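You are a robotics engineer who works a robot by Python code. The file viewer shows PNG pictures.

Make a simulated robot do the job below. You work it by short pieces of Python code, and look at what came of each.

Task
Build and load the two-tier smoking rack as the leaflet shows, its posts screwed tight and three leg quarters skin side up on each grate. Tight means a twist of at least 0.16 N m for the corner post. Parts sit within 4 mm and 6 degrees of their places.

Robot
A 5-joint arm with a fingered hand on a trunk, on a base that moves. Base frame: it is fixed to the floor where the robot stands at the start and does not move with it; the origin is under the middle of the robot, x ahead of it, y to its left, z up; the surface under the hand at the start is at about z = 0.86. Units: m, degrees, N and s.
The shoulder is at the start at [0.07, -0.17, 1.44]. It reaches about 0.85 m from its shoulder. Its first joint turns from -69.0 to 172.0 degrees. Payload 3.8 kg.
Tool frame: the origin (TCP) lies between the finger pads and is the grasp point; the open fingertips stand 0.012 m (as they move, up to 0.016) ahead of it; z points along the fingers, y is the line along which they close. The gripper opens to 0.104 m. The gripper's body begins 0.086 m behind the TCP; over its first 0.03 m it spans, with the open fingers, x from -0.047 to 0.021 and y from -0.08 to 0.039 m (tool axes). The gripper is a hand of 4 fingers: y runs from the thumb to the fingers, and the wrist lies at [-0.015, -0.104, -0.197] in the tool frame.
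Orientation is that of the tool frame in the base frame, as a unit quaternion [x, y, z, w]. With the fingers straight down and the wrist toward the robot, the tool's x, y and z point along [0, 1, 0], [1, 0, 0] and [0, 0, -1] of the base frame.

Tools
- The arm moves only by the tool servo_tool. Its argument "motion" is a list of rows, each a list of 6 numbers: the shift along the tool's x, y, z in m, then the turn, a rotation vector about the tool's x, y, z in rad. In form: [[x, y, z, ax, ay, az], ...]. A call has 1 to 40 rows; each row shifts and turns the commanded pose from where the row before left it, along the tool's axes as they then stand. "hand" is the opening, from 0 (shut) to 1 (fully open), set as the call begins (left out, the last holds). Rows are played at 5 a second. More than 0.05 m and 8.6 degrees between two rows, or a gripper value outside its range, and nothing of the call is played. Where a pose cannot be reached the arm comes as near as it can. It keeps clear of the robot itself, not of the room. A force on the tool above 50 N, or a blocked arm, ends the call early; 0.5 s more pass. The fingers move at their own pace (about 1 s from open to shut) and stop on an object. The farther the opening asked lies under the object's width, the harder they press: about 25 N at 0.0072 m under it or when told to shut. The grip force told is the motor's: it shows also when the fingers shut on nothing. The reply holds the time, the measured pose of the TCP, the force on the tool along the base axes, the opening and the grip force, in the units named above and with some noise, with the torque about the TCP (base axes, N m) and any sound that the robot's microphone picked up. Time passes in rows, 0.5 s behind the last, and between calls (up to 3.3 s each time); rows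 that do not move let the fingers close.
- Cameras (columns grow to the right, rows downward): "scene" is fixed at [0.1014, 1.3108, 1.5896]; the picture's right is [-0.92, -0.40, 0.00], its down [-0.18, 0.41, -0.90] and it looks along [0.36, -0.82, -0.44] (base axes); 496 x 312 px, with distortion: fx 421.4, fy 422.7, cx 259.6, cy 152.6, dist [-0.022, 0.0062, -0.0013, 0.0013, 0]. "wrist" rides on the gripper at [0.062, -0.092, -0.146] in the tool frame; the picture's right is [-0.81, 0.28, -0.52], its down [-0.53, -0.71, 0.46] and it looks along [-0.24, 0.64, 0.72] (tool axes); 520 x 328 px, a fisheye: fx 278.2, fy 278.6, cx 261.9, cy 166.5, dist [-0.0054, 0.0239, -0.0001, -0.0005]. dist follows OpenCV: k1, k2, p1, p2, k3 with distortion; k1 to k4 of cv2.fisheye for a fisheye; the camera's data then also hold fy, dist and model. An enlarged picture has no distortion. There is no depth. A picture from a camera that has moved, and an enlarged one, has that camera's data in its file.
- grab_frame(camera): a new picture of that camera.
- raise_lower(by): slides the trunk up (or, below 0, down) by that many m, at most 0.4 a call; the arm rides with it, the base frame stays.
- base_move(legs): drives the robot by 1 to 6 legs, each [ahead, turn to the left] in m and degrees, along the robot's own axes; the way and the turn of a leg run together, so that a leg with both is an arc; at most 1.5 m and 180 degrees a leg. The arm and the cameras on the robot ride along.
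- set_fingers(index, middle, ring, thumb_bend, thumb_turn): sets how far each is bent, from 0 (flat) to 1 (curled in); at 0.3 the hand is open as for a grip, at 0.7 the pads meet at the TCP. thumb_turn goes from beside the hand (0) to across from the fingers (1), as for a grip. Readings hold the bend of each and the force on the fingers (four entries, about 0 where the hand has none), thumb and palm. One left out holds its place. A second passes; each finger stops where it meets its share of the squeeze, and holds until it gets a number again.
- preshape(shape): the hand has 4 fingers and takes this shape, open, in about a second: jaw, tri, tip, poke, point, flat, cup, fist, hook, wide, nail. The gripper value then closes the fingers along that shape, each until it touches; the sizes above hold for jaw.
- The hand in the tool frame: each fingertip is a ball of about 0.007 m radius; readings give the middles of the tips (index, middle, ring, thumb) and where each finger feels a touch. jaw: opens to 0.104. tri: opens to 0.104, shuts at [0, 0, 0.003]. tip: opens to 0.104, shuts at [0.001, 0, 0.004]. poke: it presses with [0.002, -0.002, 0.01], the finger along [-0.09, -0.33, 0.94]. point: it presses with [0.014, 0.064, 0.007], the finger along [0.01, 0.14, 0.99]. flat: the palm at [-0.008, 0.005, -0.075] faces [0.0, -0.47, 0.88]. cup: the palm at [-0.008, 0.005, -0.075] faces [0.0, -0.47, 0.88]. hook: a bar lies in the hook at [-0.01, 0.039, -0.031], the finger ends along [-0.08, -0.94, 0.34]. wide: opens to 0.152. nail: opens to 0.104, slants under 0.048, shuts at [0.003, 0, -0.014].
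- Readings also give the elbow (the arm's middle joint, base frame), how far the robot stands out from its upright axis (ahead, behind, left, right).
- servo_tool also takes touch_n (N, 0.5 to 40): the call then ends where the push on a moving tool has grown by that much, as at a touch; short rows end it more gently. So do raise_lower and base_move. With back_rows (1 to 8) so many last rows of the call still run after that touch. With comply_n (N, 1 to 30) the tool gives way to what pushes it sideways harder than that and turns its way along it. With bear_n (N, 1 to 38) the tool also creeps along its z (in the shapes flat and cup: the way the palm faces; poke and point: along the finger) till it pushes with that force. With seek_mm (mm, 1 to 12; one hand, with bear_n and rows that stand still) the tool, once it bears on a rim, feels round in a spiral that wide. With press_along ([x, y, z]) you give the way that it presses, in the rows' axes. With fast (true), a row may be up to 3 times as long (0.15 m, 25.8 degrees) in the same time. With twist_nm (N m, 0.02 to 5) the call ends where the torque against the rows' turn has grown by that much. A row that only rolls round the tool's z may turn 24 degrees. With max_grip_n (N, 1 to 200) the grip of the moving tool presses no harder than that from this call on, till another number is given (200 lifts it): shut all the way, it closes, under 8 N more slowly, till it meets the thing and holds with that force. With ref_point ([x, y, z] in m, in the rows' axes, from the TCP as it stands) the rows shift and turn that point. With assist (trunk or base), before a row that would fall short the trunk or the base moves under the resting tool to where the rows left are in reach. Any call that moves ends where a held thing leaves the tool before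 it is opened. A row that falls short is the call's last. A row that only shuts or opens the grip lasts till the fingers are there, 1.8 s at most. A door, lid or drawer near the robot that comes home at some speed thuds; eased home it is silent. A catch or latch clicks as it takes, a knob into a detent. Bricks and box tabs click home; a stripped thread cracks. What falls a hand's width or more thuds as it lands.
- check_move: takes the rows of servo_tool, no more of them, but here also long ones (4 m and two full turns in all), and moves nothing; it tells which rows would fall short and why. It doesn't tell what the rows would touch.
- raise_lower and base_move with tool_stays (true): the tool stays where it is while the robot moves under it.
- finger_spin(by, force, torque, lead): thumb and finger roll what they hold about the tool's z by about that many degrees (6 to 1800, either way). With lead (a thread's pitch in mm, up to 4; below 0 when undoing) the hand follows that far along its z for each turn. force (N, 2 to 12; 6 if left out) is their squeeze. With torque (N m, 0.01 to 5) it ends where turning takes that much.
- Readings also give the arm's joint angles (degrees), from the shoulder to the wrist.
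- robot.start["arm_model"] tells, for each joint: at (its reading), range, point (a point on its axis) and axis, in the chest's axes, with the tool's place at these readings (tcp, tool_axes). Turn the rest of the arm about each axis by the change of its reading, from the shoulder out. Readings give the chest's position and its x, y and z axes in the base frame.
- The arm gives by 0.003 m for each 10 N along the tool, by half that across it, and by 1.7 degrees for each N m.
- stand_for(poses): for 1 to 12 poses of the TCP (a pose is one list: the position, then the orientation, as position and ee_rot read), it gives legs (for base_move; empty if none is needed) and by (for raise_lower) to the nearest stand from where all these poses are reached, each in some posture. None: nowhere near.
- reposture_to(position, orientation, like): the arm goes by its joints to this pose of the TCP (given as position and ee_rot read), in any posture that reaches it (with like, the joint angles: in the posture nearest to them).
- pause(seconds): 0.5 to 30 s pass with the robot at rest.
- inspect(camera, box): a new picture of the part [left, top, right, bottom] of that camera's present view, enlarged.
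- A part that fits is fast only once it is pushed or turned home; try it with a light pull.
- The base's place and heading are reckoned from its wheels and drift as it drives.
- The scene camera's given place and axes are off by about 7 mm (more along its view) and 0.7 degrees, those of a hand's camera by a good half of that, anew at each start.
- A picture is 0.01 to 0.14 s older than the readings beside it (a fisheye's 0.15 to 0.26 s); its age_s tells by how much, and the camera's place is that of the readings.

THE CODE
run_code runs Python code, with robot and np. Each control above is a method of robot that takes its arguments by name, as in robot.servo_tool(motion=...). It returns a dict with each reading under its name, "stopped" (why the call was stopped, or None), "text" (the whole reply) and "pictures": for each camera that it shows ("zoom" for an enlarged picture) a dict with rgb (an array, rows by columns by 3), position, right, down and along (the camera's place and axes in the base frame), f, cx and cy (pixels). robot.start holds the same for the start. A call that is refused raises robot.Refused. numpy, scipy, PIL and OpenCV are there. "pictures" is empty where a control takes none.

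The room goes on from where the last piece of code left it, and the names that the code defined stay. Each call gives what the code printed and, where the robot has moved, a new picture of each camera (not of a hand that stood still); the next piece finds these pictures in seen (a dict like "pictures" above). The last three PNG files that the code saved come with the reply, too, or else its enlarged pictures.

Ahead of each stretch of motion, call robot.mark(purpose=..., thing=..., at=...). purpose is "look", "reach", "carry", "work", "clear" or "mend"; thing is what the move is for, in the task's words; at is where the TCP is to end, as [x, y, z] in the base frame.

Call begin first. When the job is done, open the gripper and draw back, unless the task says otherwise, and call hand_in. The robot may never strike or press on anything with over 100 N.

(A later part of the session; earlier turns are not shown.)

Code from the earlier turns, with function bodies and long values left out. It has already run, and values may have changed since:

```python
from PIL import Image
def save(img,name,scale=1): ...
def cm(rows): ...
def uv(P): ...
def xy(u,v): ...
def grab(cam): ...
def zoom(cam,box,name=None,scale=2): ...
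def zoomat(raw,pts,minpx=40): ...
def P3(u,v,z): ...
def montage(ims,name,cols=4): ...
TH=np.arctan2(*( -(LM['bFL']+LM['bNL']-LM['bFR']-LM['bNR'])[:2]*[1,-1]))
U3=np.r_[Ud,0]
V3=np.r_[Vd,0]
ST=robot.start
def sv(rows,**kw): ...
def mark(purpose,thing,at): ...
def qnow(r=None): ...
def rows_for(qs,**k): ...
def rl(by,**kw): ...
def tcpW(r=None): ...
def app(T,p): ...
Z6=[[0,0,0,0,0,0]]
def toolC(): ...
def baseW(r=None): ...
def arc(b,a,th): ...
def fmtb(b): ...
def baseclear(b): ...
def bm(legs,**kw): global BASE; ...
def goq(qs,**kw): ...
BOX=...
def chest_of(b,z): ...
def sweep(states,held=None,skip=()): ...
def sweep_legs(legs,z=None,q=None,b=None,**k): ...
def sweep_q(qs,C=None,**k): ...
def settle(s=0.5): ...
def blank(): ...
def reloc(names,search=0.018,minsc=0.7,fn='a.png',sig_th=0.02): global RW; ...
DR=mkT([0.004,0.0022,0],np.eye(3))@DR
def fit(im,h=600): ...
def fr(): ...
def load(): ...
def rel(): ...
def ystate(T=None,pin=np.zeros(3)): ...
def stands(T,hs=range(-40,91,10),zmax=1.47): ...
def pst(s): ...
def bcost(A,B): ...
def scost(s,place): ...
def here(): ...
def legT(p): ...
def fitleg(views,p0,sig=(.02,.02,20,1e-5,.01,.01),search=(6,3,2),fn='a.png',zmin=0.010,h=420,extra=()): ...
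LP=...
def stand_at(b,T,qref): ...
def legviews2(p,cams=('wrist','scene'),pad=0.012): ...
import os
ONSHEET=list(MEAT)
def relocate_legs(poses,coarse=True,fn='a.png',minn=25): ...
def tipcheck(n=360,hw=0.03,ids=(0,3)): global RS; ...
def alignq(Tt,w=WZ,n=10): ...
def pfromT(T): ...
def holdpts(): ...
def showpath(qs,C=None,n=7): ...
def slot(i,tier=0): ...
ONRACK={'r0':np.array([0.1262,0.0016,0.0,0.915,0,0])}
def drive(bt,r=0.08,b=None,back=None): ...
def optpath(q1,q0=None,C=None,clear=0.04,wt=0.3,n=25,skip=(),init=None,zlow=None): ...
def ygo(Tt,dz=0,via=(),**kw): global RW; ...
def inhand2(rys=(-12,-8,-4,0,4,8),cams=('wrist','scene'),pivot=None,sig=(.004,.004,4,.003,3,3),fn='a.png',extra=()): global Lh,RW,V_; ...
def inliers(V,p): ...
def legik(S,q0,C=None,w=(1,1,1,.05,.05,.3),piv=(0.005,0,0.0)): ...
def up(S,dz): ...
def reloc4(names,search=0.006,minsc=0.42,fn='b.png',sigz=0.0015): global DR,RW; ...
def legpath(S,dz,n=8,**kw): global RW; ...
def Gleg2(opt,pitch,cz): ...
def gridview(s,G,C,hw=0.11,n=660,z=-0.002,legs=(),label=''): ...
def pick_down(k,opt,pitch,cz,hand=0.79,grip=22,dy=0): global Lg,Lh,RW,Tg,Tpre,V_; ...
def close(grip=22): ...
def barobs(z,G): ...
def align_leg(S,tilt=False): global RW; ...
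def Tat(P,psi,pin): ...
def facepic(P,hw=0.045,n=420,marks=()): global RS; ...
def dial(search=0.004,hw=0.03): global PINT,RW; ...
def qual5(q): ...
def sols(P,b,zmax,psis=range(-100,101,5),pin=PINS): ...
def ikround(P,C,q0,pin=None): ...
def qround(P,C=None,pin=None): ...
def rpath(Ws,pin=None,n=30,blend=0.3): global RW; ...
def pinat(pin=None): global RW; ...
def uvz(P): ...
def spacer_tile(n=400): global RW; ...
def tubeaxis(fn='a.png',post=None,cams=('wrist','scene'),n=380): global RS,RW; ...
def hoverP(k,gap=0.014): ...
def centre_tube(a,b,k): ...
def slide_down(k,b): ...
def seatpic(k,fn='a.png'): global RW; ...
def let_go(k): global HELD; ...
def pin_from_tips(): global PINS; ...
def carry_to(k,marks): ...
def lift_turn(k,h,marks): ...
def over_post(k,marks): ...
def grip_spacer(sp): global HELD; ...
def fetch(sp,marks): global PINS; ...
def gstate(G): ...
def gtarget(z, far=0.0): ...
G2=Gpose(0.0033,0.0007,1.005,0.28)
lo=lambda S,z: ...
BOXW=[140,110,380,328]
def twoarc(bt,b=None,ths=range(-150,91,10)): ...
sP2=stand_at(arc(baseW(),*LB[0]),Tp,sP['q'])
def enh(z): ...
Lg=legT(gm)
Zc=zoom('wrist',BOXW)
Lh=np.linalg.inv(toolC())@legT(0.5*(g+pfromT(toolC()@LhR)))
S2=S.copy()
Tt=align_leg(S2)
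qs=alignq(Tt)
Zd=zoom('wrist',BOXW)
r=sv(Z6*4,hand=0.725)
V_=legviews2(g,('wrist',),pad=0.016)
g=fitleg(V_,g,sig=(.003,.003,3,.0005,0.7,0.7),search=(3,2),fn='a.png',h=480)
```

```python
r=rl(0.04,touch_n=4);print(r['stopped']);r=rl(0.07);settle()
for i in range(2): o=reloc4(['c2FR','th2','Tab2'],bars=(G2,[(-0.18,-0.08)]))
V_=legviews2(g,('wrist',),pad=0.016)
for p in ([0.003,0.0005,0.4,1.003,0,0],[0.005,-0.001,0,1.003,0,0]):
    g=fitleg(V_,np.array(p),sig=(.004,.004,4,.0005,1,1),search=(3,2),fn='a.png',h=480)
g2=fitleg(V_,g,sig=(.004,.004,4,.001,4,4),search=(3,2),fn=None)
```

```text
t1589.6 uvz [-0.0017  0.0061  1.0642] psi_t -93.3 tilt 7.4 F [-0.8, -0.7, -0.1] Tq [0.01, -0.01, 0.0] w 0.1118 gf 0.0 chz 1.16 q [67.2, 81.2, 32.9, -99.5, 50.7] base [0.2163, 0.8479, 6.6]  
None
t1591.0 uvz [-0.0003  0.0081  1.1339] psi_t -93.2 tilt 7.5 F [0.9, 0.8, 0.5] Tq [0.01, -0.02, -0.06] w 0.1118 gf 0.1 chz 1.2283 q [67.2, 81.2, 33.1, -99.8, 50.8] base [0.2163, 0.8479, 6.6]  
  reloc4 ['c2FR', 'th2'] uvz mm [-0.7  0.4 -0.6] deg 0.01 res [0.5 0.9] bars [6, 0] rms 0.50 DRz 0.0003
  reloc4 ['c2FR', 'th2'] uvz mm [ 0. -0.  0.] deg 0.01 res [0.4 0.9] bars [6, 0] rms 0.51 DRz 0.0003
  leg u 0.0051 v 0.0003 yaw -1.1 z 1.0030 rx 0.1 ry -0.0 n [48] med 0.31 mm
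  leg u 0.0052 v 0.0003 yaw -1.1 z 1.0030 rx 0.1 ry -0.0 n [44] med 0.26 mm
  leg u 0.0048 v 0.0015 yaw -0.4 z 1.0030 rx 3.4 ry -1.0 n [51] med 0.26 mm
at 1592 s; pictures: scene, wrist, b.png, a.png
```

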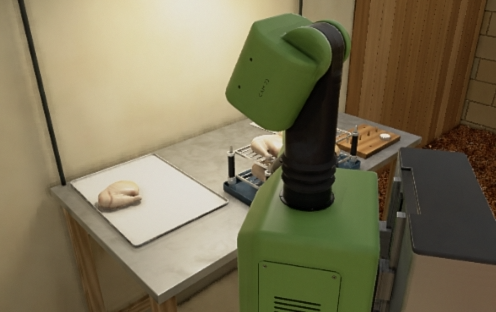

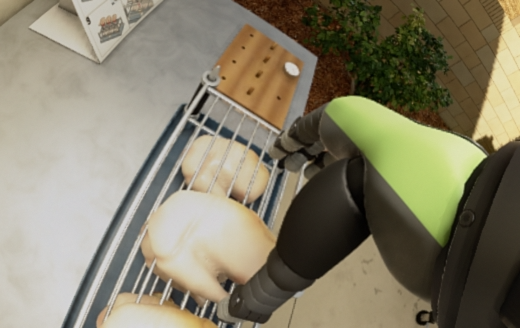

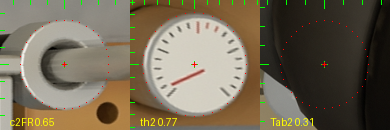

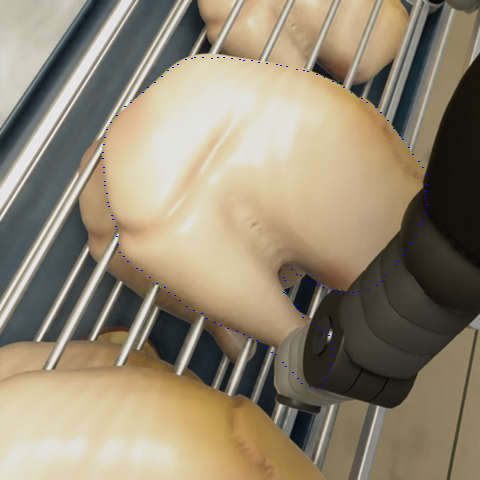

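```python
ONRACK['u1']=np.r_[0.0048,0.0,-1.0,1.003,0,0];BOX['uleg1']=(-0.052,0.061,-0.07,0.072,1.063)
Tg=legT(LP['c3'])@Gleg2('a2',-6.5,0.018);S=slot(2,1);S[:3,3]+=0.0004*V3;Tp=S@Gleg2('a2',-7.5,0.021);print(ystate(Tg),ystate(Tp))
ref=dict(q=np.array([72,35,45,-90,20.]),b=np.r_[xy(0.56,-0.48),TH+np.radians(32)])
b0=baseW();out=[]
for a in np.arange(-0.02,0.25,0.02):
    for th in range(-40,41,5):
        b=arc(b0,a,th)
        if min(baseclear(b))<0.04: continue
        s=stand_at(b,Tg,ref['q'])
        if s is None or s['c']<0.03: continue
        s['legs']=[[a,th]];out.append(s)
out.sort(key=lambda s:scost(s,0)+0.7*abs(s['legs'][0][0])+0.2*abs(np.radians(s['legs'][0][1])))
for s in out[:8]:
    print(np.round(s['legs'],2).tolist(),pst(s))
    o2=[]
    for a in np.arange(-0.2,0.1,0.02):
        for th in range(-45,21,5):
            b=arc(s['b'],a,th)
            if min(baseclear(b))<0.04: continue
            p=stand_at(b,Tp,sP2['q'])
            if p is None or p['c']<0.05: continue
            p['legs']=[[a,th]];o2.append(p)
    o2.sort(key=lambda s:scost(s,1)+0.7*abs(s['legs'][0][0])+0.2*abs(np.radians(s['legs'][0][1])))
    for p in o2[:2]: print('        ->',np.round(p['legs'],2).tolist(),pst(p))
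blank()
```

```text
[ 0.5202  0.2812  0.881  -6.6268 -6.5   ] [ -0.127    0.0074   1.024  -92.55    -7.5   ]
[[0.06, 0.0]] base(0.616,-0.555) h34 z0.973 q[84, 35, 35, -90, 7] p[0.64, -0.55, -0.09] clr0.049 dq/cm 6.9 dz 2.4 room 4.8cm
[[0.06, 5.0]] base(0.618,-0.557) h39 z0.948 q[86, 41, 36, -93, 5] p[0.59, -0.6, -0.07] clr0.034 dq/cm 6.2 dz 2.0 room 4.7cm
[[0.04, 10.0]] base(0.608,-0.574) h44 z0.967 q[87, 47, 30, -87, 5] p[0.55, -0.66, -0.09] clr0.056 dq/cm 7.6 dz 2.5 room 4.8cm
[[0.08, -5.0]] base(0.624,-0.537) h29 z0.963 q[83, 30, 41, -94, 7] p[0.66, -0.49, -0.08] clr0.031 dq/cm 6.0 dz 2.1 room 4.6cm
[[0.04, 15.0]] base(0.609,-0.575) h49 z0.952 q[88, 53, 31, -89, 3] p[0.49, -0.71, -0.07] clr0.047 dq/cm 7.1 dz 2.3 room 4.9cm
[[0.04, 20.0]] base(0.610,-0.576) h54 z0.944 q[89, 59, 31, -90, 2] p[0.43, -0.75, -0.06] clr0.042 dq/cm 6.9 dz 2.2 room 4.9cm
[[0.08, -10.0]] base(0.621,-0.535) h24 z1.011 q[78, 23, 40, -89, 9] p[0.7, -0.43, -0.13] clr0.053 dq/cm 7.2 dz 2.9 room 4.7cm
[[0.04, 25.0]] base(0.611,-0.578) h59 z0.942 q[90, 66, 30, -90, 0] p[0.36, -0.78, -0.06] clr0.042 dq/cm 6.9 dz 2.2 room 4.9cm
at 1592 s; pictures: z.png
```

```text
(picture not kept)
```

```python
PS=[s for s in stands(Tp,hs=range(-15,61,3),zmax=1.3) if s['c']>0.05 and s['ql'][0]<7.6 and s['ql'][2]>2.0];print(len(PS))
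KS=[s for s in stands(Tg,hs=range(-15,91,5),zmax=1.38) if s['c']>0.045 and s['ql'][0]<7.6 and s['ql'][2]>3.0];print(len(KS))
def links(b,bt):
    c=[(sum(abs(a)+0.3*abs(np.radians(t))+0.08 for a,t in L),L) for L in [drive(bt,b=b,r=0.04)]+twoarc(bt,b,range(-90,91,10))]
    return sorted(c)
def quick(b,bt): return bcost(b[None],bt[None])[0,0]
cands=[]
for k in KS:
    c1=quick(baseW(),k['b'])+scost(k,0)+0.002*np.linalg.norm(k['q']-qnow())+0.5*abs(k['z']-1.12)
    c2=[quick(k['b'],p['b'])+scost(p,1)+0.002*np.linalg.norm(k['q']-p['q']) for p in PS];j=int(np.argmin(c2));cands.append((c1+c2[j],k,PS[j]))
cands.sort(key=lambda a:a[0])
for c,k,p in cands[:8]:
    print('%.2f'%c,pst(k),'\n    ',pst(p),'\n    ',np.round(links(baseW(),k['b'])[0][1],2).tolist(),np.round(links(k['b'],p['b'])[0][1],2).tolist())
blank()
```

```text
30
94
2.65 base(0.533,-0.550) h35 z1.035 q[74, 29, 43, -89, 16] p[0.67, -0.49, -0.15] clr0.056 dq/cm 7.4 dz 3.2 room 4.4cm 
     base(0.508,-0.552) h33 z1.105 q[70, 86, 31, -97, 43] p[0.12, -0.84, -0.08] clr0.055 dq/cm 7.1 dz 2.5 room 3.3cm 
     [[0.04, -64.25], [0.05, 65.18]] [[0.02, 27.1], [-0.06, 0.0], [0.02, -29.1]]
2.66 base(0.470,-0.558) h45 z1.025 q[74, 36, 43, -91, 19] p[0.63, -0.56, -0.14] clr0.052 dq/cm 7.1 dz 2.8 room 4.4cm 
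     base(0.475,-0.573) h24 z1.115 q[67, 72, 43, -105, 49] p[0.28, -0.79, -0.09] clr0.050 dq/cm 5.8 dz 2.0 room 2.2cm 
     [[-0.1, 141.93], [-0.09, -131.0]] [[0.06, -20.0], [-0.07, -1.0]]
2.75 base(0.502,-0.555) h40 z1.030 q[74, 33, 43, -90, 17] p[0.65, -0.52, -0.15] clr0.054 dq/cm 7.3 dz 3.0 room 4.5cm 
     base(0.508,-0.552) h33 z1.105 q[70, 86, 31, -97, 43] p[0.12, -0.84, -0.08] clr0.055 dq/cm 7.1 dz 2.5 room 3.3cm 
     [[-0.11, 153.18], [-0.1, -147.25]] [[0.06, 0.0], [-0.05, -7.0]]
2.98 base(0.438,-0.559) h50 z1.019 q[74, 40, 43, -91, 21] p[0.6, -0.59, -0.14] clr0.050 dq/cm 6.9 dz 2.7 room 4.4cm 
     base(0.302,-0.706) h51 z1.114 q[64, 86, 31, -104, 61] p[0.12, -0.82, -0.09] clr0.072 dq/cm 7.3 dz 2.6 room 2.1cm 
     [[-0.08, 120.56], [-0.03, 0.0], [-0.07, -104.63]] [[-0.01, -7.24], [-0.19, 0.0], [-0.01, 8.24]]
3.18 base(0.406,-0.558) h55 z1.012 q[74, 43, 43, -92, 22] p[0.57, -0.62, -0.13] clr0.047 dq/cm 6.7 dz 2.6 room 4.4cm 
     base(0.302,-0.706) h51 z1.114 q[64, 86, 31, -104, 61] p[0.12, -0.82, -0.09] clr0.072 dq/cm 7.3 dz 2.6 room 2.1cm 
     [[-0.07, 93.56], [-0.09, 0.0], [-0.05, -72.63]] [[-0.01, -21.04], [-0.15, 0.0], [-0.01, 17.04]]
3.30 base(0.351,-0.552) h60 z1.030 q[71, 45, 43, -91, 27] p[0.56, -0.64, -0.15] clr0.056 dq/cm 7.3 dz 2.9 room 4.2cm 
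     base(0.538,-0.520) h30 z1.103 q[71, 86, 31, -96, 40] p[0.12, -0.84, -0.08] clr0.050 dq/cm 7.1 dz 2.4 room 3.5cm 
     [[-0.06, 81.35], [-0.16, 0.0], [-0.04, -55.42]] [[0.02, 27.41], [0.14, 0.0], [0.04, -57.41]]
3.34 base(0.284,-0.538) h70 z1.013 q[71, 52, 43, -94, 30] p[0.5, -0.69, -0.13] clr0.049 dq/cm 6.7 dz 2.6 room 4.1cm 
     base(0.538,-0.520) h30 z1.103 q[71, 86, 31, -96, 40] p[0.12, -0.84, -0.08] clr0.050 dq/cm 7.1 dz 2.4 room 3.5cm 
     [[-0.05, 76.0], [-0.24, 0.0], [-0.03, -40.07]] [[0.01, 21.2], [0.2, 0.0], [0.04, -61.2]]
3.41 base(0.264,-0.532) h70 z1.034 q[69, 50, 43, -93, 33] p[0.52, -0.68, -0.15] clr0.058 dq/cm 7.4 dz 3.0 room 4.0cm 
     base(0.538,-0.520) h30 z1.103 q[71, 86, 31, -96, 40] p[0.12, -0.84, -0.08] clr0.050 dq/cm 7.1 dz 2.4 room 3.5cm 
     [[-0.05, 75.73], [-0.26, 0.0], [-0.03, -39.81]] [[0.02, 22.66], [0.22, 0.0], [0.04, -62.66]]
at 1592 s; pictures: z.png
```

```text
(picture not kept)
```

```python
print(fmtb(baseW()))
res=[]
for u in np.arange(0.47,0.62,0.015):
    for v in np.arange(-0.60,-0.42,0.015):
        P_=[];K_=[]
        for h in range(0,56,5):
            b=np.r_[xy(u,v),TH+np.radians(h)]
            if min(baseclear(b))<0.04: continue
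            p=stand_at(b,Tp,sP2['q'])
            if p and p['c']>0.05 and p['ql'][0]<7.6 and p['ql'][2]>2.0: P_.append(p)
        if not P_: continue
        for h in range(0,56,5):
            b=np.r_[xy(u,v),TH+np.radians(h)]
            if min(baseclear(b))<0.04: continue
            k=stand_at(b,Tg,np.array([74,h*0.8,43,-89,16.]))
            if k and k['c']>0.035 and k['ql'][0]<9 and k['z']<1.39: K_.append(k)
        for k in K_:
            LL=[(sum(abs(a)+0.3*abs(np.radians(t)) for a,t in L),L) for L in twoarc(k['b'],ths=range(-130,131,5))]
            if not LL: continue
            c,L=min(LL);p=min(P_,key=lambda p:scost(p,1)+0.3*abs(np.radians(p['h']-k['h'])))
            res.append((c+scost(k,0)+3*max(0,0.05-k['c'])+scost(p,1)+0.3*abs(np.radians(p['h']-k['h'])),L,k,p))
res.sort(key=lambda a:a[0])
for c,L,k,p in res[:8]: print('%.2f'%c,np.round(L,2).tolist(),'\n   ',pst(k),'\n   ',pst(p))
blank()
```

```text
uv [ 0.5824 -0.605 ] head_t 34.1
2.39 [[0.45, 20.0], [-0.52, 0.93]] 
    base(0.470,-0.585) h55 z1.010 q[80, 49, 32, -85, 16] p[0.54, -0.68, -0.13] clr0.074 dq/cm 8.8 dz 3.2 room 4.5cm 
    base(0.470,-0.585) h35 z1.100 q[69, 85, 34, -101, 47] p[0.14, -0.83, -0.08] clr0.055 dq/cm 6.5 dz 2.2 room 2.9cm
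2.43 [[0.52, 20.0], [-0.58, 0.93]] 
    base(0.470,-0.570) h55 z0.973 q[80, 49, 39, -93, 15] p[0.53, -0.67, -0.09] clr0.039 dq/cm 6.3 dz 2.2 room 4.6cm 
    base(0.470,-0.570) h45 z1.076 q[70, 98, 28, -98, 43] p[-0.01, -0.83, -0.05] clr0.051 dq/cm 6.9 dz 2.3 room 3.3cm
2.60 [[0.58, 15.0], [-0.61, 0.93]] 
    base(0.500,-0.570) h50 z0.979 q[80, 45, 39, -92, 14] p[0.56, -0.64, -0.1] clr0.043 dq/cm 6.5 dz 2.3 room 4.7cm 
    base(0.500,-0.570) h25 z1.139 q[68, 74, 35, -98, 48] p[0.26, -0.81, -0.12] clr0.065 dq/cm 7.5 dz 2.7 room 3.1cm
2.60 [[0.01, 130.0], [-0.14, -114.07]] 
    base(0.470,-0.570) h50 z1.006 q[77, 42, 39, -90, 17] p[0.59, -0.62, -0.12] clr0.055 dq/cm 7.2 dz 2.7 room 4.6cm 
    base(0.470,-0.570) h45 z1.076 q[70, 98, 28, -98, 43] p[-0.01, -0.83, -0.05] clr0.051 dq/cm 6.9 dz 2.3 room 3.3cm
2.64 [[0.65, 15.0], [-0.69, 0.93]] 
    base(0.485,-0.570) h50 z0.991 q[79, 44, 39, -91, 16] p[0.57, -0.63, -0.11] clr0.048 dq/cm 6.8 dz 2.4 room 4.7cm 
    base(0.485,-0.570) h35 z1.096 q[70, 87, 33, -100, 45] p[0.12, -0.83, -0.07] clr0.052 dq/cm 6.6 dz 2.3 room 3.1cm
2.94 [[0.12, 130.0], [-0.24, -119.07]] 
    base(0.485,-0.570) h45 z1.036 q[75, 37, 37, -86, 18] p[0.63, -0.58, -0.16] clr0.072 dq/cm 8.6 dz 3.4 room 4.4cm 
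    base(0.485,-0.570) h35 z1.096 q[70, 87, 33, -100, 45] p[0.12, -0.83, -0.07] clr0.052 dq/cm 6.6 dz 2.3 room 3.1cm
3.06 [[0.17, 130.0], [-0.27, -119.07]] 
    base(0.500,-0.570) h45 z1.017 q[77, 39, 37, -88, 16] p[0.62, -0.59, -0.14] clr0.063 dq/cm 7.8 dz 3.0 room 4.6cm 
    base(0.500,-0.570) h25 z1.139 q[68, 74, 35, -98, 48] p[0.26, -0.81, -0.12] clr0.065 dq/cm 7.5 dz 2.7 room 3.1cm
3.26 [[0.32, 130.0], [-0.43, -119.07]] 
    base(0.485,-0.555) h45 z0.999 q[76, 37, 44, -94, 17] p[0.62, -0.57, -0.12] clr0.037 dq/cm 6.2 dz 2.4 room 4.4cm 
    base(0.485,-0.555) h45 z1.077 q[71, 100, 26, -96, 41] p[-0.04, -0.83, -0.05] clr0.051 dq/cm 7.2 dz 2.4 room 3.5cm
at 1592 s; pictures: z.png
```

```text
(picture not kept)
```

```python
for a in(0.02,0.03,0.04):
    for th in(15,25,35,45):
        b=arc(baseW(),a,th);k=stand_at(b,Tg,np.array([88,35+th*1.2,30,-88,3.]))
        if k: print(a,th,pst(k));sweep([(chest_of(b,k['z']),k['q'])],skip=('meat',))
blank()
```

```text
0.02 15 base(0.596,-0.590) h49 z0.996 q[87, 52, 23, -81, 5] p[0.51, -0.71, -0.11] clr0.087 dq/cm 10.8 dz 3.7 room 2.7cm
  clearance [('hand', 'table', 0.0), ('arm', 'table', 0.08), ('hand', 'wall', 0.159), ('arm', 'wall', 0.217)]
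0.02 25 base(0.597,-0.591) h59 z0.975 q[89, 64, 24, -83, 2] p[0.38, -0.79, -0.09] clr0.074 dq/cm 9.4 dz 3.1 room 3.2cm
  clearance [('hand', 'table', 0.0), ('arm', 'table', 0.08), ('hand', 'wall', 0.159), ('arm', 'wall', 0.217)]
0.02 35 base(0.598,-0.593) h69 z0.984 q[91, 77, 21, -81, -2] p[0.24, -0.84, -0.1] clr0.086 dq/cm 10.9 dz 3.7 room 2.3cm
  clearance [('hand', 'table', 0.0), ('arm', 'table', 0.08), ('hand', 'wall', 0.159), ('arm', 'wall', 0.217)]
0.03 15 base(0.602,-0.583) h49 z0.971 q[87, 52, 27, -85, 4] p[0.5, -0.71, -0.09] clr0.064 dq/cm 8.3 dz 2.8 room 4.1cm
  clearance [('hand', 'table', 0.0), ('arm', 'table', 0.075), ('hand', 'wall', 0.159), ('arm', 'wall', 0.217)]
0.03 25 base(0.604,-0.585) h59 z0.957 q[90, 65, 27, -87, 1] p[0.37, -0.79, -0.08] clr0.057 dq/cm 7.8 dz 2.6 room 4.3cm
  clearance [('hand', 'table', 0.0), ('arm', 'table', 0.065), ('hand', 'wall', 0.159), ('arm', 'wall', 0.217)]
0.03 35 base(0.606,-0.587) h69 z0.967 q[91, 78, 24, -84, -2] p[0.23, -0.84, -0.09] clr0.069 dq/cm 9.0 dz 3.0 room 3.3cm
  clearance [('hand', 'table', 0.0), ('arm', 'table', 0.078), ('hand', 'wall', 0.159), ('arm', 'wall', 0.217)]
0.03 45 base(0.607,-0.589) h79 z1.018 q[93, 91, 14, -74, -6] p[0.08, -0.87, -0.14] clr0.107 dq/cm 19.6 dz 6.8 room 0.9cm
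  clearance [('hand', 'table', 0.0), ('arm', 'table', 0.08), ('hand', 'wall', 0.159), ('arm', 'wall', 0.217)]
0.04 15 base(0.609,-0.575) h49 z0.952 q[88, 53, 31, -89, 3] p[0.49, -0.71, -0.07] clr0.047 dq/cm 7.1 dz 2.3 room 4.9cm
  clearance [('hand', 'table', 0.0), ('arm', 'table', 0.056), ('hand', 'wall', 0.159), ('arm', 'wall', 0.217)]
0.04 25 base(0.611,-0.578) h59 z0.942 q[90, 66, 30, -90, 0] p[0.36, -0.78, -0.06] clr0.042 dq/cm 6.9 dz 2.2 room 4.9cm
  clearance [('hand', 'table', 0.0), ('arm', 'table', 0.05), ('hand', 'wall', 0.159), ('arm', 'wall', 0.217)]
0.04 35 base(0.613,-0.581) h69 z0.954 q[92, 79, 27, -87, -3] p[0.22, -0.84, -0.07] clr0.056 dq/cm 7.8 dz 2.6 room 4.3cm
  clearance [('hand', 'table', 0.0), ('arm', 'table', 0.064), ('hand', 'wall', 0.159), ('arm', 'wall', 0.217)]
0.04 45 base(0.615,-0.584) h79 z0.999 q[93, 91, 18, -78, -7] p[0.07, -0.87, -0.12] clr0.099 dq/cm 13.3 dz 4.6 room 1.7cm
  clearance [('hand', 'table', 0.0), ('arm', 'table', 0.08), ('hand', 'wall', 0.159), ('arm', 'wall', 0.217)]
at 1592 s; pictures: z.png
```

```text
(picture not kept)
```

```python
legs=[[0.04,17]];b=sweep_legs(legs);k=stand_at(b,Tg,np.array([88,55,30,-88,3.]));print(pst(k))
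mark('reach','leg quarter',Tg[:3,3])
r=bm(legs);print(r['stopped']);settle()
o=reloc(['c2FL','c2NL','c2FR','c2NR','Tab2'],fn='b.png',minsc=0.55,search=0.012)
k=stand_at(baseW(),Tg,k['q']);print(pst(k))
qs=optpath(k['q']);showpath(qs,n=6);c=sweep_q(qs);rows=rows_for(qs);print(len(rows),cm(rows))
```

```text
legs [[0.04, 17.0]] -> uv [ 0.6094 -0.5757] head_t 51.1 base/column clear [0.1619 0.3562]
  clearance [('hand', 'uleg1', 0.048), ('hand', 'uleg0', 0.05), ('hand', 'PFL', 0.093), ('hand', 'rack', 0.106)]
base(0.609,-0.576) h51 z0.948 q[88, 55, 31, -90, 3] p[0.47, -0.72, -0.07] clr0.044 dq/cm 7.0 dz 2.3 room 4.9cm
t1593.0 uvz [0.22   0.1776 1.1335] psi_t -76.3 tilt 7.7 F [-0.3, -0.5, 0.0] Tq [0.03, -0.03, 0.02] w 0.1118 gf 0.0 chz 1.2299 q [67.5, 81.2, 32.9, -99.6, 50.2] base [0.2545, 0.8588, 23.1]  
uv [ 0.6075 -0.5763] head_t 50.5
None
  using []
base(0.608,-0.576) h50 z0.951 q[88, 55, 31, -89, 3] p[0.48, -0.72, -0.07] clr0.046 dq/cm 7.0 dz 2.3 room 4.9cm
    [  0.221   0.176   1.133 -76.315  -7.621] tilt 8 [  68.   81.   33. -100.   50.]
    [  0.267   0.215   1.141 -61.096  -4.094] tilt 4 [ 69.  77.  37. -95.  41.]
    [  0.325   0.248   1.148 -46.089  -2.372] tilt 2 [ 72.  71.  39. -92.  31.]
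    [  0.387   0.27    1.155 -32.439  -2.182] tilt 2 [ 77.  66.  38. -90.  21.]
    [  0.453   0.283   1.16  -19.48   -3.273] tilt 3 [ 83.  60.  36. -89.  12.]
    [ 0.52   0.281  1.161 -6.624 -6.511] tilt 7 [ 88.  55.  31. -89.   3.]
  clearance [('hand', 'uleg0', 0.085), ('hand', 'PFL', 0.099), ('hand', 'rack', 0.116), ('hand', 'uleg1', 0.12)]
13 every row is in reach
fingertips at the last pose, as now bent (base frame): [[1.03, 0.361, 1.152], [1.021, 0.346, 1.151], [1.011, 0.332, 1.154], [0.925, 0.424, 1.167]]
at 1594 s; pictures: scene, wrist, b.png
```

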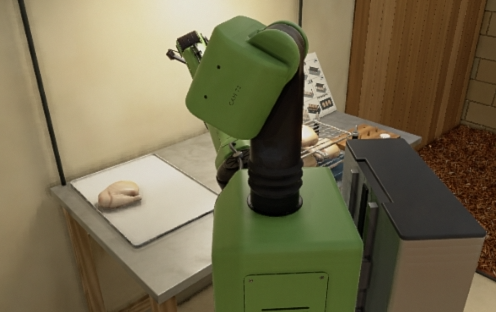

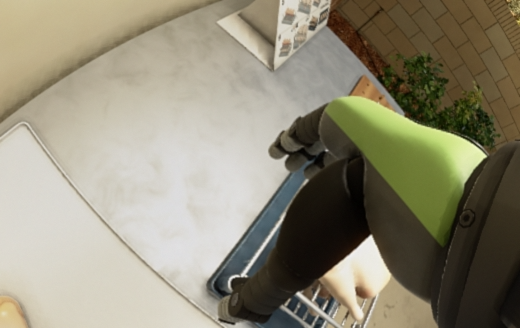

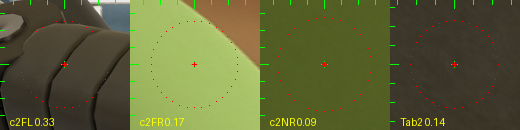

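```python
r=sv(rows,hand=0.8);print(r['stopped'],np.round(qnow()-k['q'],1))
r=rl(Tg[2,3]+0.11-tcpW()[2,3]);settle()
o=relocate_legs({'c3':LP['c3']});RS=grab('scene');montage(tipcheck(),'b.png');print(fmtb(baseW()))
```

```text
t1596.7 uvz [0.5227 0.2815 1.1618] psi_t -6.7 tilt 6.5 F [0.9, 0.0, -0.5] Tq [-0.01, -0.06, 0.0] w 0.1228 gf 0.1 chz 1.2307 q [88.3, 54.6, 30.7, -89.2, 3.0] base [0.2545, 0.8588, 23.1]  
    {"joints allow a turn about the tool's z of": [0.0, 0.0]}
None [ 0.1  0.  -0.1  0.1  0.1]
t1599.1 uvz [0.5221 0.2817 0.991 ] psi_t -6.7 tilt 6.5 F [0.7, -0.3, -1.5] Tq [0.0, 0.01, 0.01] w 0.1228 gf 0.0 chz 1.0608 q [88.3, 54.6, 30.8, -89.3, 3.1] base [0.2545, 0.8588, 23.1]  
  coarse score 10.2
  shift uv mm [-1. -3.] deg 0.00 res mm [0. 0.]
  c3 [ 0.5146  0.2748 86.3732]  leg u 0.5137 v 0.2746 yaw 85.7 z 0.8630 rx 0.0 ry -0.0 n [78] med 0.30 mm
  shift uv mm [0.9 0.2] deg 0.29 res mm [-0.1  0.1  0.1 -0.1]
uv [ 0.6036 -0.5791] head_t 50.8
at 1600 s; pictures: scene, wrist, a.png, b.png
```

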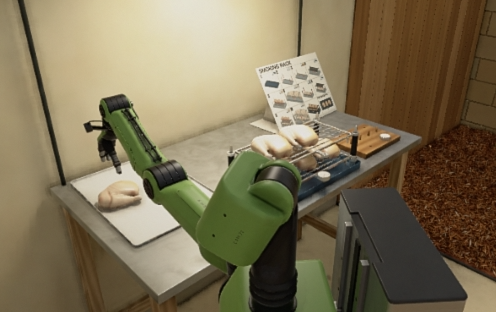

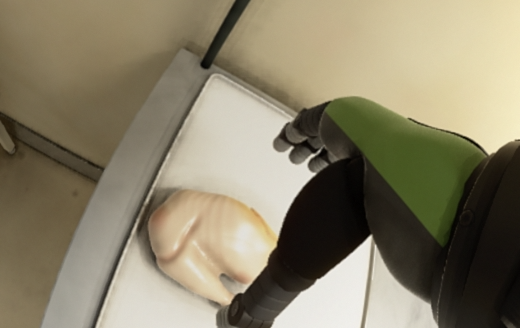

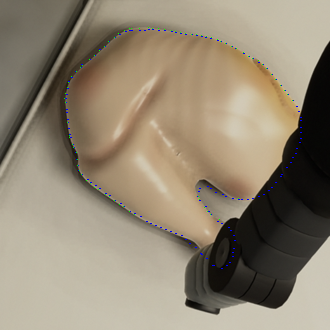

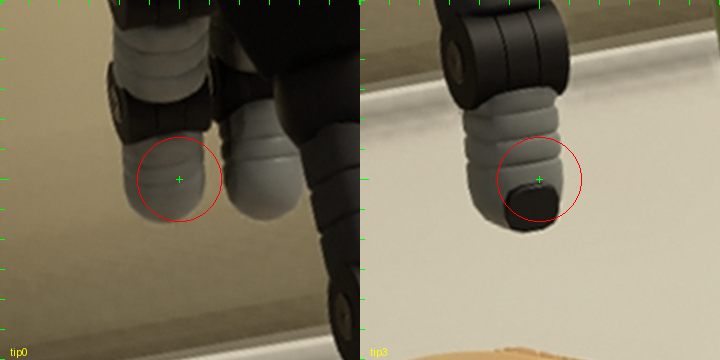

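```python
print('elbow z at grasp',ST['elbow'][2]-0.11,uv(app(DR,ST['elbow'])[:2]))
k=stand_at(baseW(),Tg,qnow());print(pst(k));assert k['c']>0.035
pick_down('c3','a2',-6.5,0.018)
RS=grab('scene');RW=grab('wrist')
V_=legviews2(pfromT(Lg),('wrist',),pad=0.016);f=fitleg(V_,pfromT(Lg),sig=(.004,.004,4,.0005,0.7,0.7),search=(4,3,2),fn='a.png',h=480);Z0=zoom('wrist',BOXW)
```

```text
elbow z at grasp 0.9720000000000001 [ 0.5314 -0.065 ]
base(0.604,-0.579) h50 z0.957 q[88, 55, 30, -88, 3] p[0.48, -0.72, -0.08] clr0.052 dq/cm 7.4 dz 2.4 room 4.9cm
  leg u 0.5146 v 0.2748 yaw 86.0 z 0.8630 rx 0.0 ry -0.0 n [81] med 0.35 mm
  shift mm [-1.   1.1] dz -0.0042 q [ 87.8  54.7  30.5 -88.8   3.6]
  clearance [('hand', 'meat', 0.046), ('hand', 'table', 0.104), ('arm', 'meat', 0.128), ('hand', 'wall', 0.16)]
t1600.3 uvz [0.5211 0.2805 0.9858] psi_t -7.1 tilt 6.4 F [0.7, -0.2, 0.2] Tq [0.0, 0.01, -0.01] w 0.1214 gf 10.8 chz 1.0608 q [87.3, 54.7, 31.0, -89.0, 3.8] base [0.2545, 0.8588, 23.1]  
    {"joints allow a turn about the tool's z of": [0.0, 0.0]}
  to go uvz mm [   0.1    1.4 -105. ] rot(u,v,z) [-0.   0.2  0.2]
t1601.5 uvz [0.5215 0.2807 0.9267] psi_t -6.9 tilt 6.3 F [0.5, -1.0, 0.3] Tq [0.01, -0.02, -0.02] w 0.1177 gf 0.1 chz 0.9994 q [87.5, 54.6, 30.9, -88.9, 3.6] base [0.2545, 0.8588, 23.1]  
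t1604.8 uvz [0.5217 0.281  0.882 ] psi_t -7.0 tilt 6.6 F [0.2, -0.1, 0.3] Tq [-0.03, -0.01, 0.01] w 0.1177 gf 0.1 chz 0.9564 q [87.4, 54.6, 30.7, -88.7, 3.7] base [0.2545, 0.8588, 23.1]  
  to go uvz mm [0.  1.2 0.1] rot(u,v,z) [0.1 0.2 0. ]
   Fu -0.2 Fv -0.1 Fz 0.2 [0.1, 0.0, 0.0, 0.1, 0.0, 0.0] None [[0.0059, 0.0669, -0.0007], [0.0003, -0.0671, -0.0029]]
t1607.3 uvz [0.5217 0.2804 0.8822] psi_t -6.9 tilt 6.5 F [1.6, -1.1, 2.3] Tq [0.12, 0.11, 0.02] w 0.0921 gf 22.1 chz 0.9565 q [87.6, 54.6, 30.6, -88.9, 3.6] base [0.2545, 0.8588, 23.1]  
    {'mean force': [0.47, -0.12, 1.15], 'touch': [[0.0068, 0.0455, -0.0164], [-0.0117, 0.0464, 0.0027], [-0.0287, 0.0503, 0.0003], [0.0006, -0.0497, -0.007]], "joints allow a turn about the tool's z of": [0.0, 0.0]}
   Fu 0.1 Fv 0.5 Fz 1.1 [13.9, 9.6, 3.4, 0.0, 26.3, 0.1] [[0.0068, 0.0455, -0.0164], [-0.0117, 0.0464, 0.0027], [-0.0287, 0.0503, 0.0003], [0.0006, -0.0497, -0.007]] [[0.0056, 0.0527, 0.0031], [-0.0001, -0.0572, 0.0027]]
   bend [0.35, 0.36, 0.34, 0.34, 0.97] ff [13.9, 9.6, 3.4, 0.0, 26.3, 0.1] 
   tips [[0.0056, 0.0527, 0.0031], [-0.011, 0.0509, 0.0035], [-0.0285, 0.0556, -0.0004], [-0.0001, -0.0572, 0.0027]] 
   touch [[0.0068, 0.0455, -0.0164], [-0.0117, 0.0464, 0.0027], [-0.0287, 0.0503, 0.0003], [0.0006, -0.0497, -0.007]]
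  leg u 0.5126 v 0.2736 yaw 86.2 z 0.8630 rx 0.1 ry -0.0 n [66] med 0.38 mm
at 1607 s; pictures: scene, wrist, a.png
```

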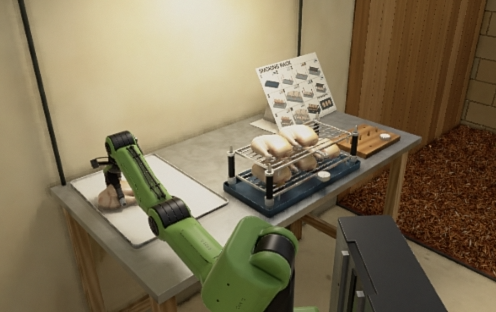

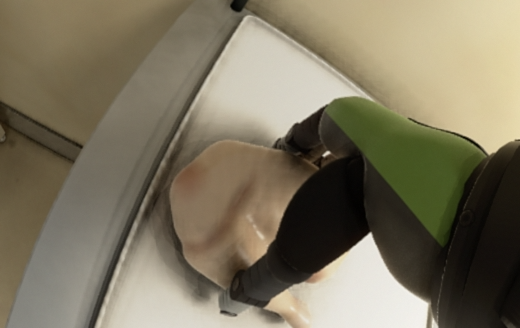

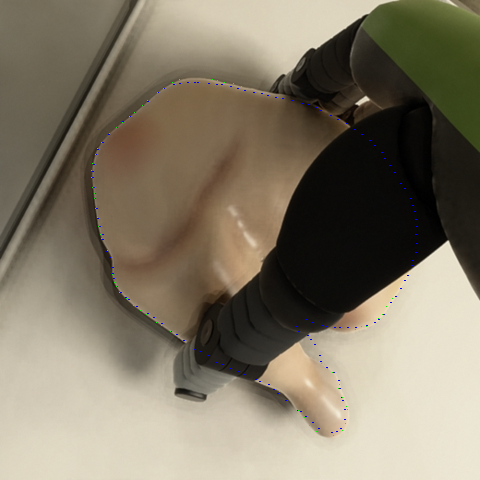

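```python
Lh=np.linalg.inv(toolC())@legT(f);Lh0=Lh.copy()
ims=[]
for k_ in('u0','u1'):
    V_=legviews2(ONRACK[k_],('scene',),pad=0.016);g=fitleg(V_,np.r_[ONRACK[k_][:3],1.003,0,0],sig=(.002,.002,2,.001,2,2),search=(3,2),fn='t.png',h=420);ims.append(Image.open('t.png').copy())
os.remove('t.png');montage(ims,'a.png')
RS=grab('scene');z=zoomat(RS,np.array([P3(a,b,c) for a in(-0.24,0.24) for b in(-0.12,0.1) for c in(0.87,1.07)]));save(z['rgb'],'b.png',2.5)
```

```text
leg u 0.1273 v 0.0004 yaw 0.5 z 1.0030 rx -0.0 ry -0.1 n [14] med 0.52 mm
  leg u 0.0048 v 0.0000 yaw -1.1 z 1.0030 rx -0.0 ry -0.0 n [10] med 0.13 mm
at 1607 s; pictures: a.png, b.png
```

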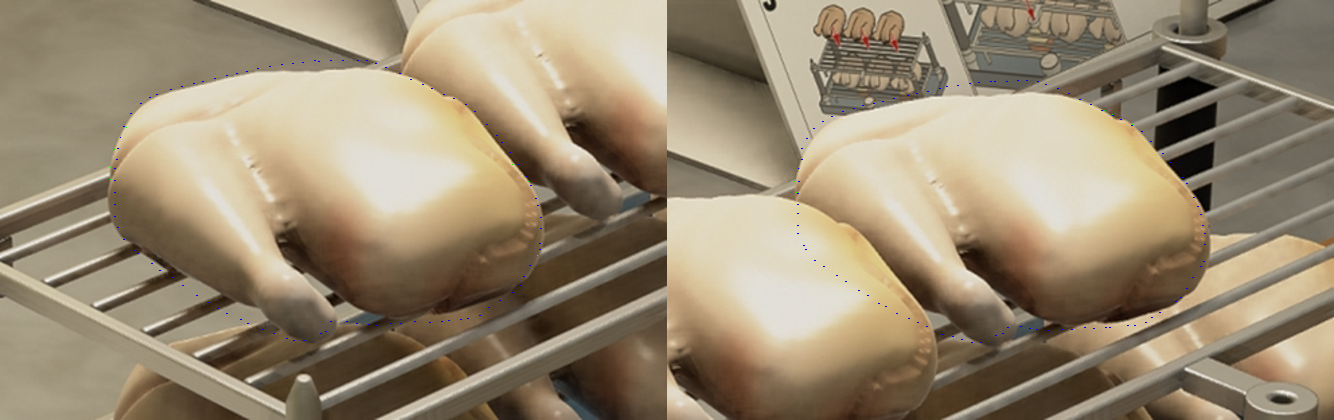

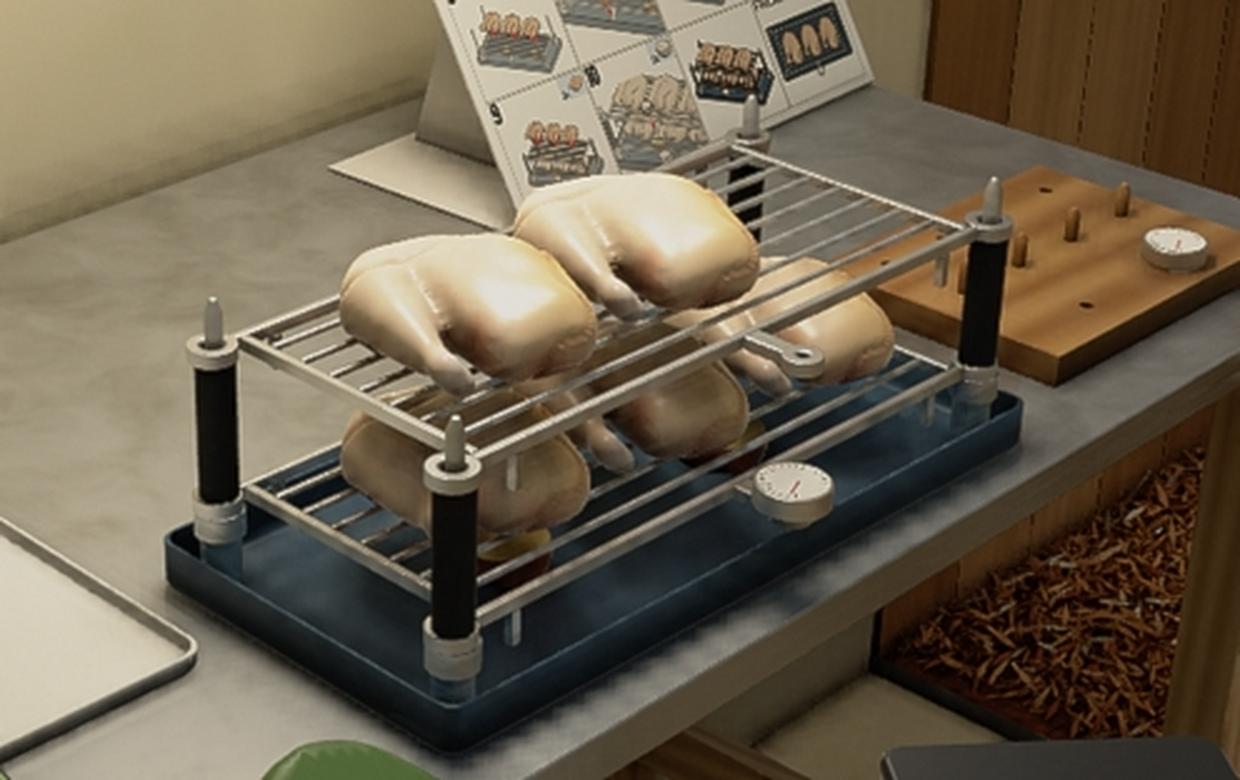

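```python
ONSHEET.remove('c3');BOX.pop('meat');HELD=holdpts()
mark('carry','leg quarter',(S@np.linalg.inv(Lh))[:3,3])
rl(0.002);r=rl(1.235-ST['chest position'][2]);print(r['stopped']);settle();load();fr()
Z1=zoom('wrist',BOXW);montage([fit(Z0['rgb']),fit(Z1['rgb'])],'b.png')
f=inhand2(rys=(-4,-2,0,2),sig=(.003,.003,3,.002,1.5,1.5))
Tp=S@np.linalg.inv(Lh);print(ystate(Tp))
PS=[s for s in stands(Tp,hs=range(15,61,3),zmax=1.3) if s['c']>0.05 and s['ql'][0]<7.6 and s['ql'][2]>2.0];out=[]
for s in PS:
    for L in twoarc(s['b'],ths=range(-60,91,5)): out.append((scost(s,1)+sum(abs(a)+0.3*abs(np.radians(t)) for a,t in L),L,s))
out.sort(key=lambda a:a[0])
for c,L,s in out[:6]: print('%.2f'%c,np.round(L,2).tolist(),pst(s))
```

```text
t1607.8 uvz [0.5208 0.2798 0.8826] psi_t -7.0 tilt 6.8 F [0.5, -0.8, -0.4] Tq [0.09, 0.07, 0.01] w 0.0922 gf 22.2 chz 0.9564 q [87.6, 54.6, 30.7, -89.0, 3.6] base [0.2545, 0.8588, 23.1]  
    {'touch': [[0.0059, 0.045, -0.0146], [-0.0117, 0.0473, 0.0026], [-0.0282, 0.0498, -0.0012], [0.0008, -0.0499, -0.0064]]}
t1611.3 uvz [0.5201 0.2804 1.1604] psi_t -6.9 tilt 6.5 F [-0.1, 0.4, -5.1] Tq [0.03, -0.05, 0.03] w 0.098 gf 21.8 chz 1.2355 q [87.6, 54.7, 30.7, -88.7, 3.6] base [0.2545, 0.8588, 23.1]  
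    {'touch': [[0.0062, 0.044, -0.0154], [-0.0121, 0.0456, 0.0026], [-0.0283, 0.0494, -0.0004], [0.0007, -0.0511, -0.0073]]}
None
   Fz -3.91 Fu -0.10 Fv -0.11  load at u -9.2 v -1.0 mm  Tz 0.02 [12.3, 9.0, 3.9, 0.0, 23.5, 0.1]
   bend [0.34, 0.37, 0.34, 0.33, 0.98] ff [12.3, 9.0, 3.9, 0.0, 23.5, 0.1] 
   tips [[0.0059, 0.0526, 0.0048], [-0.011, 0.0509, 0.0035], [-0.028, 0.054, 0.0009], [-0.0002, -0.0588, 0.002]] 
   touch [[0.006, 0.0436, -0.0152], [-0.0123, 0.0453, 0.0025], [-0.0275, 0.0488, -0.0003], [-0.0007, -0.0508, -0.0074]]
   [(46, np.float64(-4.2)), (46, np.float64(-2.2)), (55, np.float64(-0.2)), (59, np.float64(1.7))]
  leg u 0.5132 v 0.2734 yaw 87.2 z 1.1421 rx 3.3 ry 1.5 n [55, 3] med 0.42 mm
[ -0.1282   0.0093   1.0217 -93.9594  -4.696 ]
1.48 [[-0.17, 50.0], [-0.04, -58.8]] base(0.413,-0.630) h42 z1.112 q[62, 86, 31, -101, 53] p[0.11, -0.83, -0.09] clr0.059 dq/cm 7.4 dz 2.7 room 2.6cm
1.50 [[-0.31, 0.0], [0.3, -35.8]] base(0.525,-0.527) h15 z1.167 q[61, 65, 43, -100, 50] p[0.35, -0.77, -0.14] clr0.053 dq/cm 7.2 dz 2.9 room 2.7cm
1.50 [[-0.3, -35.0], [0.31, -0.8]] base(0.525,-0.527) h15 z1.167 q[61, 65, 43, -100, 50] p[0.35, -0.77, -0.14] clr0.053 dq/cm 7.2 dz 2.9 room 2.7cm
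1.50 [[-0.31, -5.0], [0.3, -30.8]] base(0.525,-0.527) h15 z1.167 q[61, 65, 43, -100, 50] p[0.35, -0.77, -0.14] clr0.053 dq/cm 7.2 dz 2.9 room 2.7cm
1.51 [[-0.3, -30.0], [0.31, -5.8]] base(0.525,-0.527) h15 z1.167 q[61, 65, 43, -100, 50] p[0.35, -0.77, -0.14] clr0.053 dq/cm 7.2 dz 2.9 room 2.7cm
1.51 [[-0.31, -10.0], [0.3, -25.8]] base(0.525,-0.527) h15 z1.167 q[61, 65, 43, -100, 50] p[0.35, -0.77, -0.14] clr0.053 dq/cm 7.2 dz 2.9 room 2.7cm
at 1612 s; pictures: scene, wrist, b.png, a.png
```

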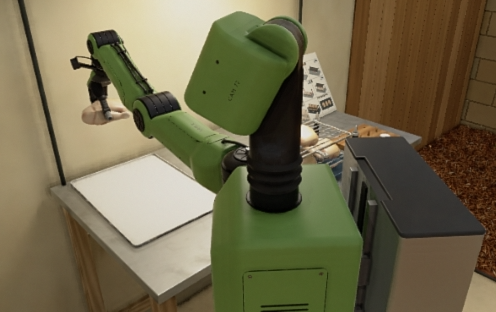

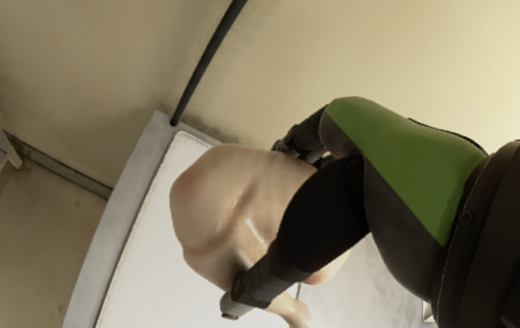

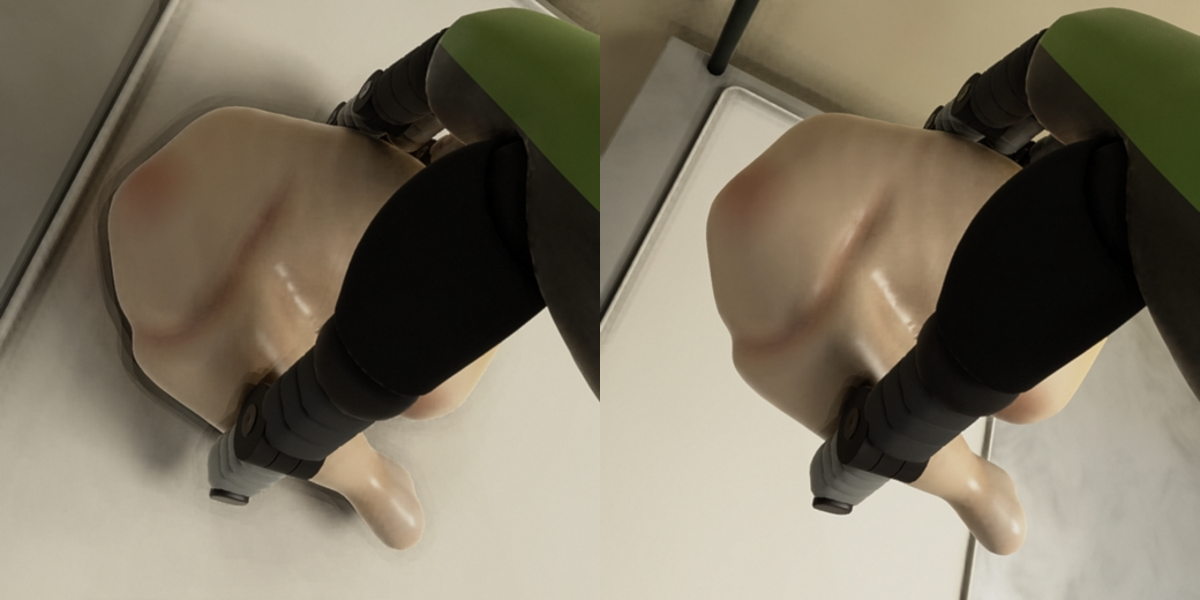

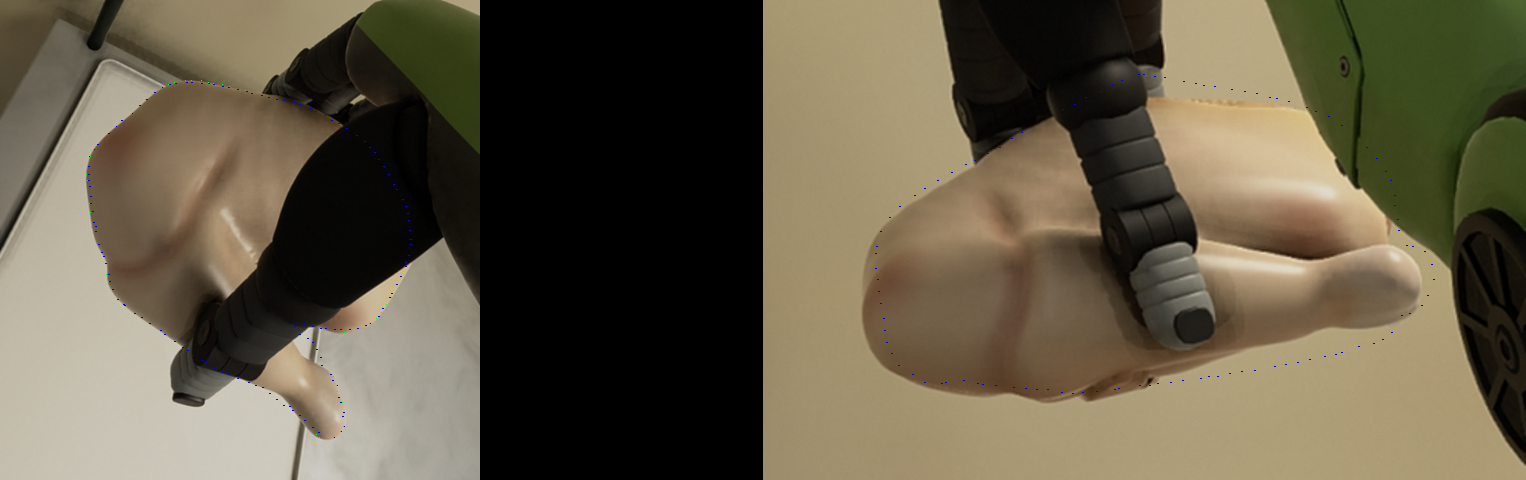

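```python
V_=legviews2(f,('wrist',),pad=0.016);f2=fitleg(V_,pfromT(toolC()@Lh0),sig=(.003,.003,3,.001,0.4,0.4),search=(3,2),fn=None)
Lh=np.linalg.inv(toolC())@legT(f2);HELD=holdpts();S2=S.copy();S2[:3,3]+=-0.0017*U3;Tp=S2@np.linalg.inv(Lh);print(ystate(Tp))
legs=[[-0.168,50],[-0.038,-62]];b=sweep_legs(legs);s=stand_at(b,Tp,out[0][2]['q']);print(pst(s));assert s['c']>0.045
r=bm(legs);print(r['stopped']);settle();rel()
o=reloc(['c2FL','c2NL','c2FR','c2NR','Tab2'],fn='b.png',minsc=0.55,search=0.02);print(fmtb(baseW()))
s=stand_at(baseW(),Tp,s['q']);print(pst(s) if s else None)
```

```text
leg u 0.5119 v 0.2746 yaw 86.8 z 1.1409 rx 0.3 ry -0.1 n [63] med 0.52 mm
[ -0.1292   0.0096   1.0231 -93.2215  -6.5622]
  legs [[-0.168, 50.0], [-0.038, -62.0]] -> uv [ 0.4139 -0.6302] head_t 38.8 base/column clear [0.1649 0.3099]
  clearance [('hand', 'uleg0', 0.104), ('held', 'uleg0', 0.105), ('held', 'uleg1', 0.12), ('hand', 'uleg1', 0.126)]
base(0.414,-0.630) h38 z1.108 q[66, 83, 35, -103, 53] p[0.16, -0.82, -0.08] clr0.059 dq/cm 6.6 dz 2.3 room 2.5cm
t1617.4 uvz [0.1551 0.1902 1.1629] psi_t -19.0 tilt 6.5 F [0.2, -0.3, -4.1] Tq [0.03, -0.06, -0.03] w 0.099 gf 21.5 chz 1.2354 q [87.7, 54.6, 30.7, -88.8, 3.6] base [0.1186, 0.7233, 11.3]  
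    {'touch': [[0.006, 0.0422, -0.0171], [-0.0124, 0.0451, 0.0033], [-0.0281, 0.0475, -0.0008], [0.0, -0.0527, -0.0069]]}
uv [ 0.4159 -0.6329] head_t 38.7
None
   Fu -0.2 Fv -0.1 Fz -4.1 [19.2, 7.3, 2.6, 0.1, 26.0, 0.0] [[0.0055, 0.0417, -0.0166], [-0.0118, 0.0453, 0.0031], [-0.0279, 0.0481, -0.0017], [0.0, -0.052, -0.0064]] [[0.0057, 0.0536, 0.0039], [-0.0002, -0.0588, 0.002]]
  using []
uv [ 0.4157 -0.633 ] head_t 38.8
base(0.416,-0.633) h38 z1.116 q[65, 83, 33, -101, 54] p[0.16, -0.83, -0.09] clr0.062 dq/cm 7.1 dz 2.5 room 2.7cm
at 1618 s; pictures: scene, wrist, 3447_zoom.png
```

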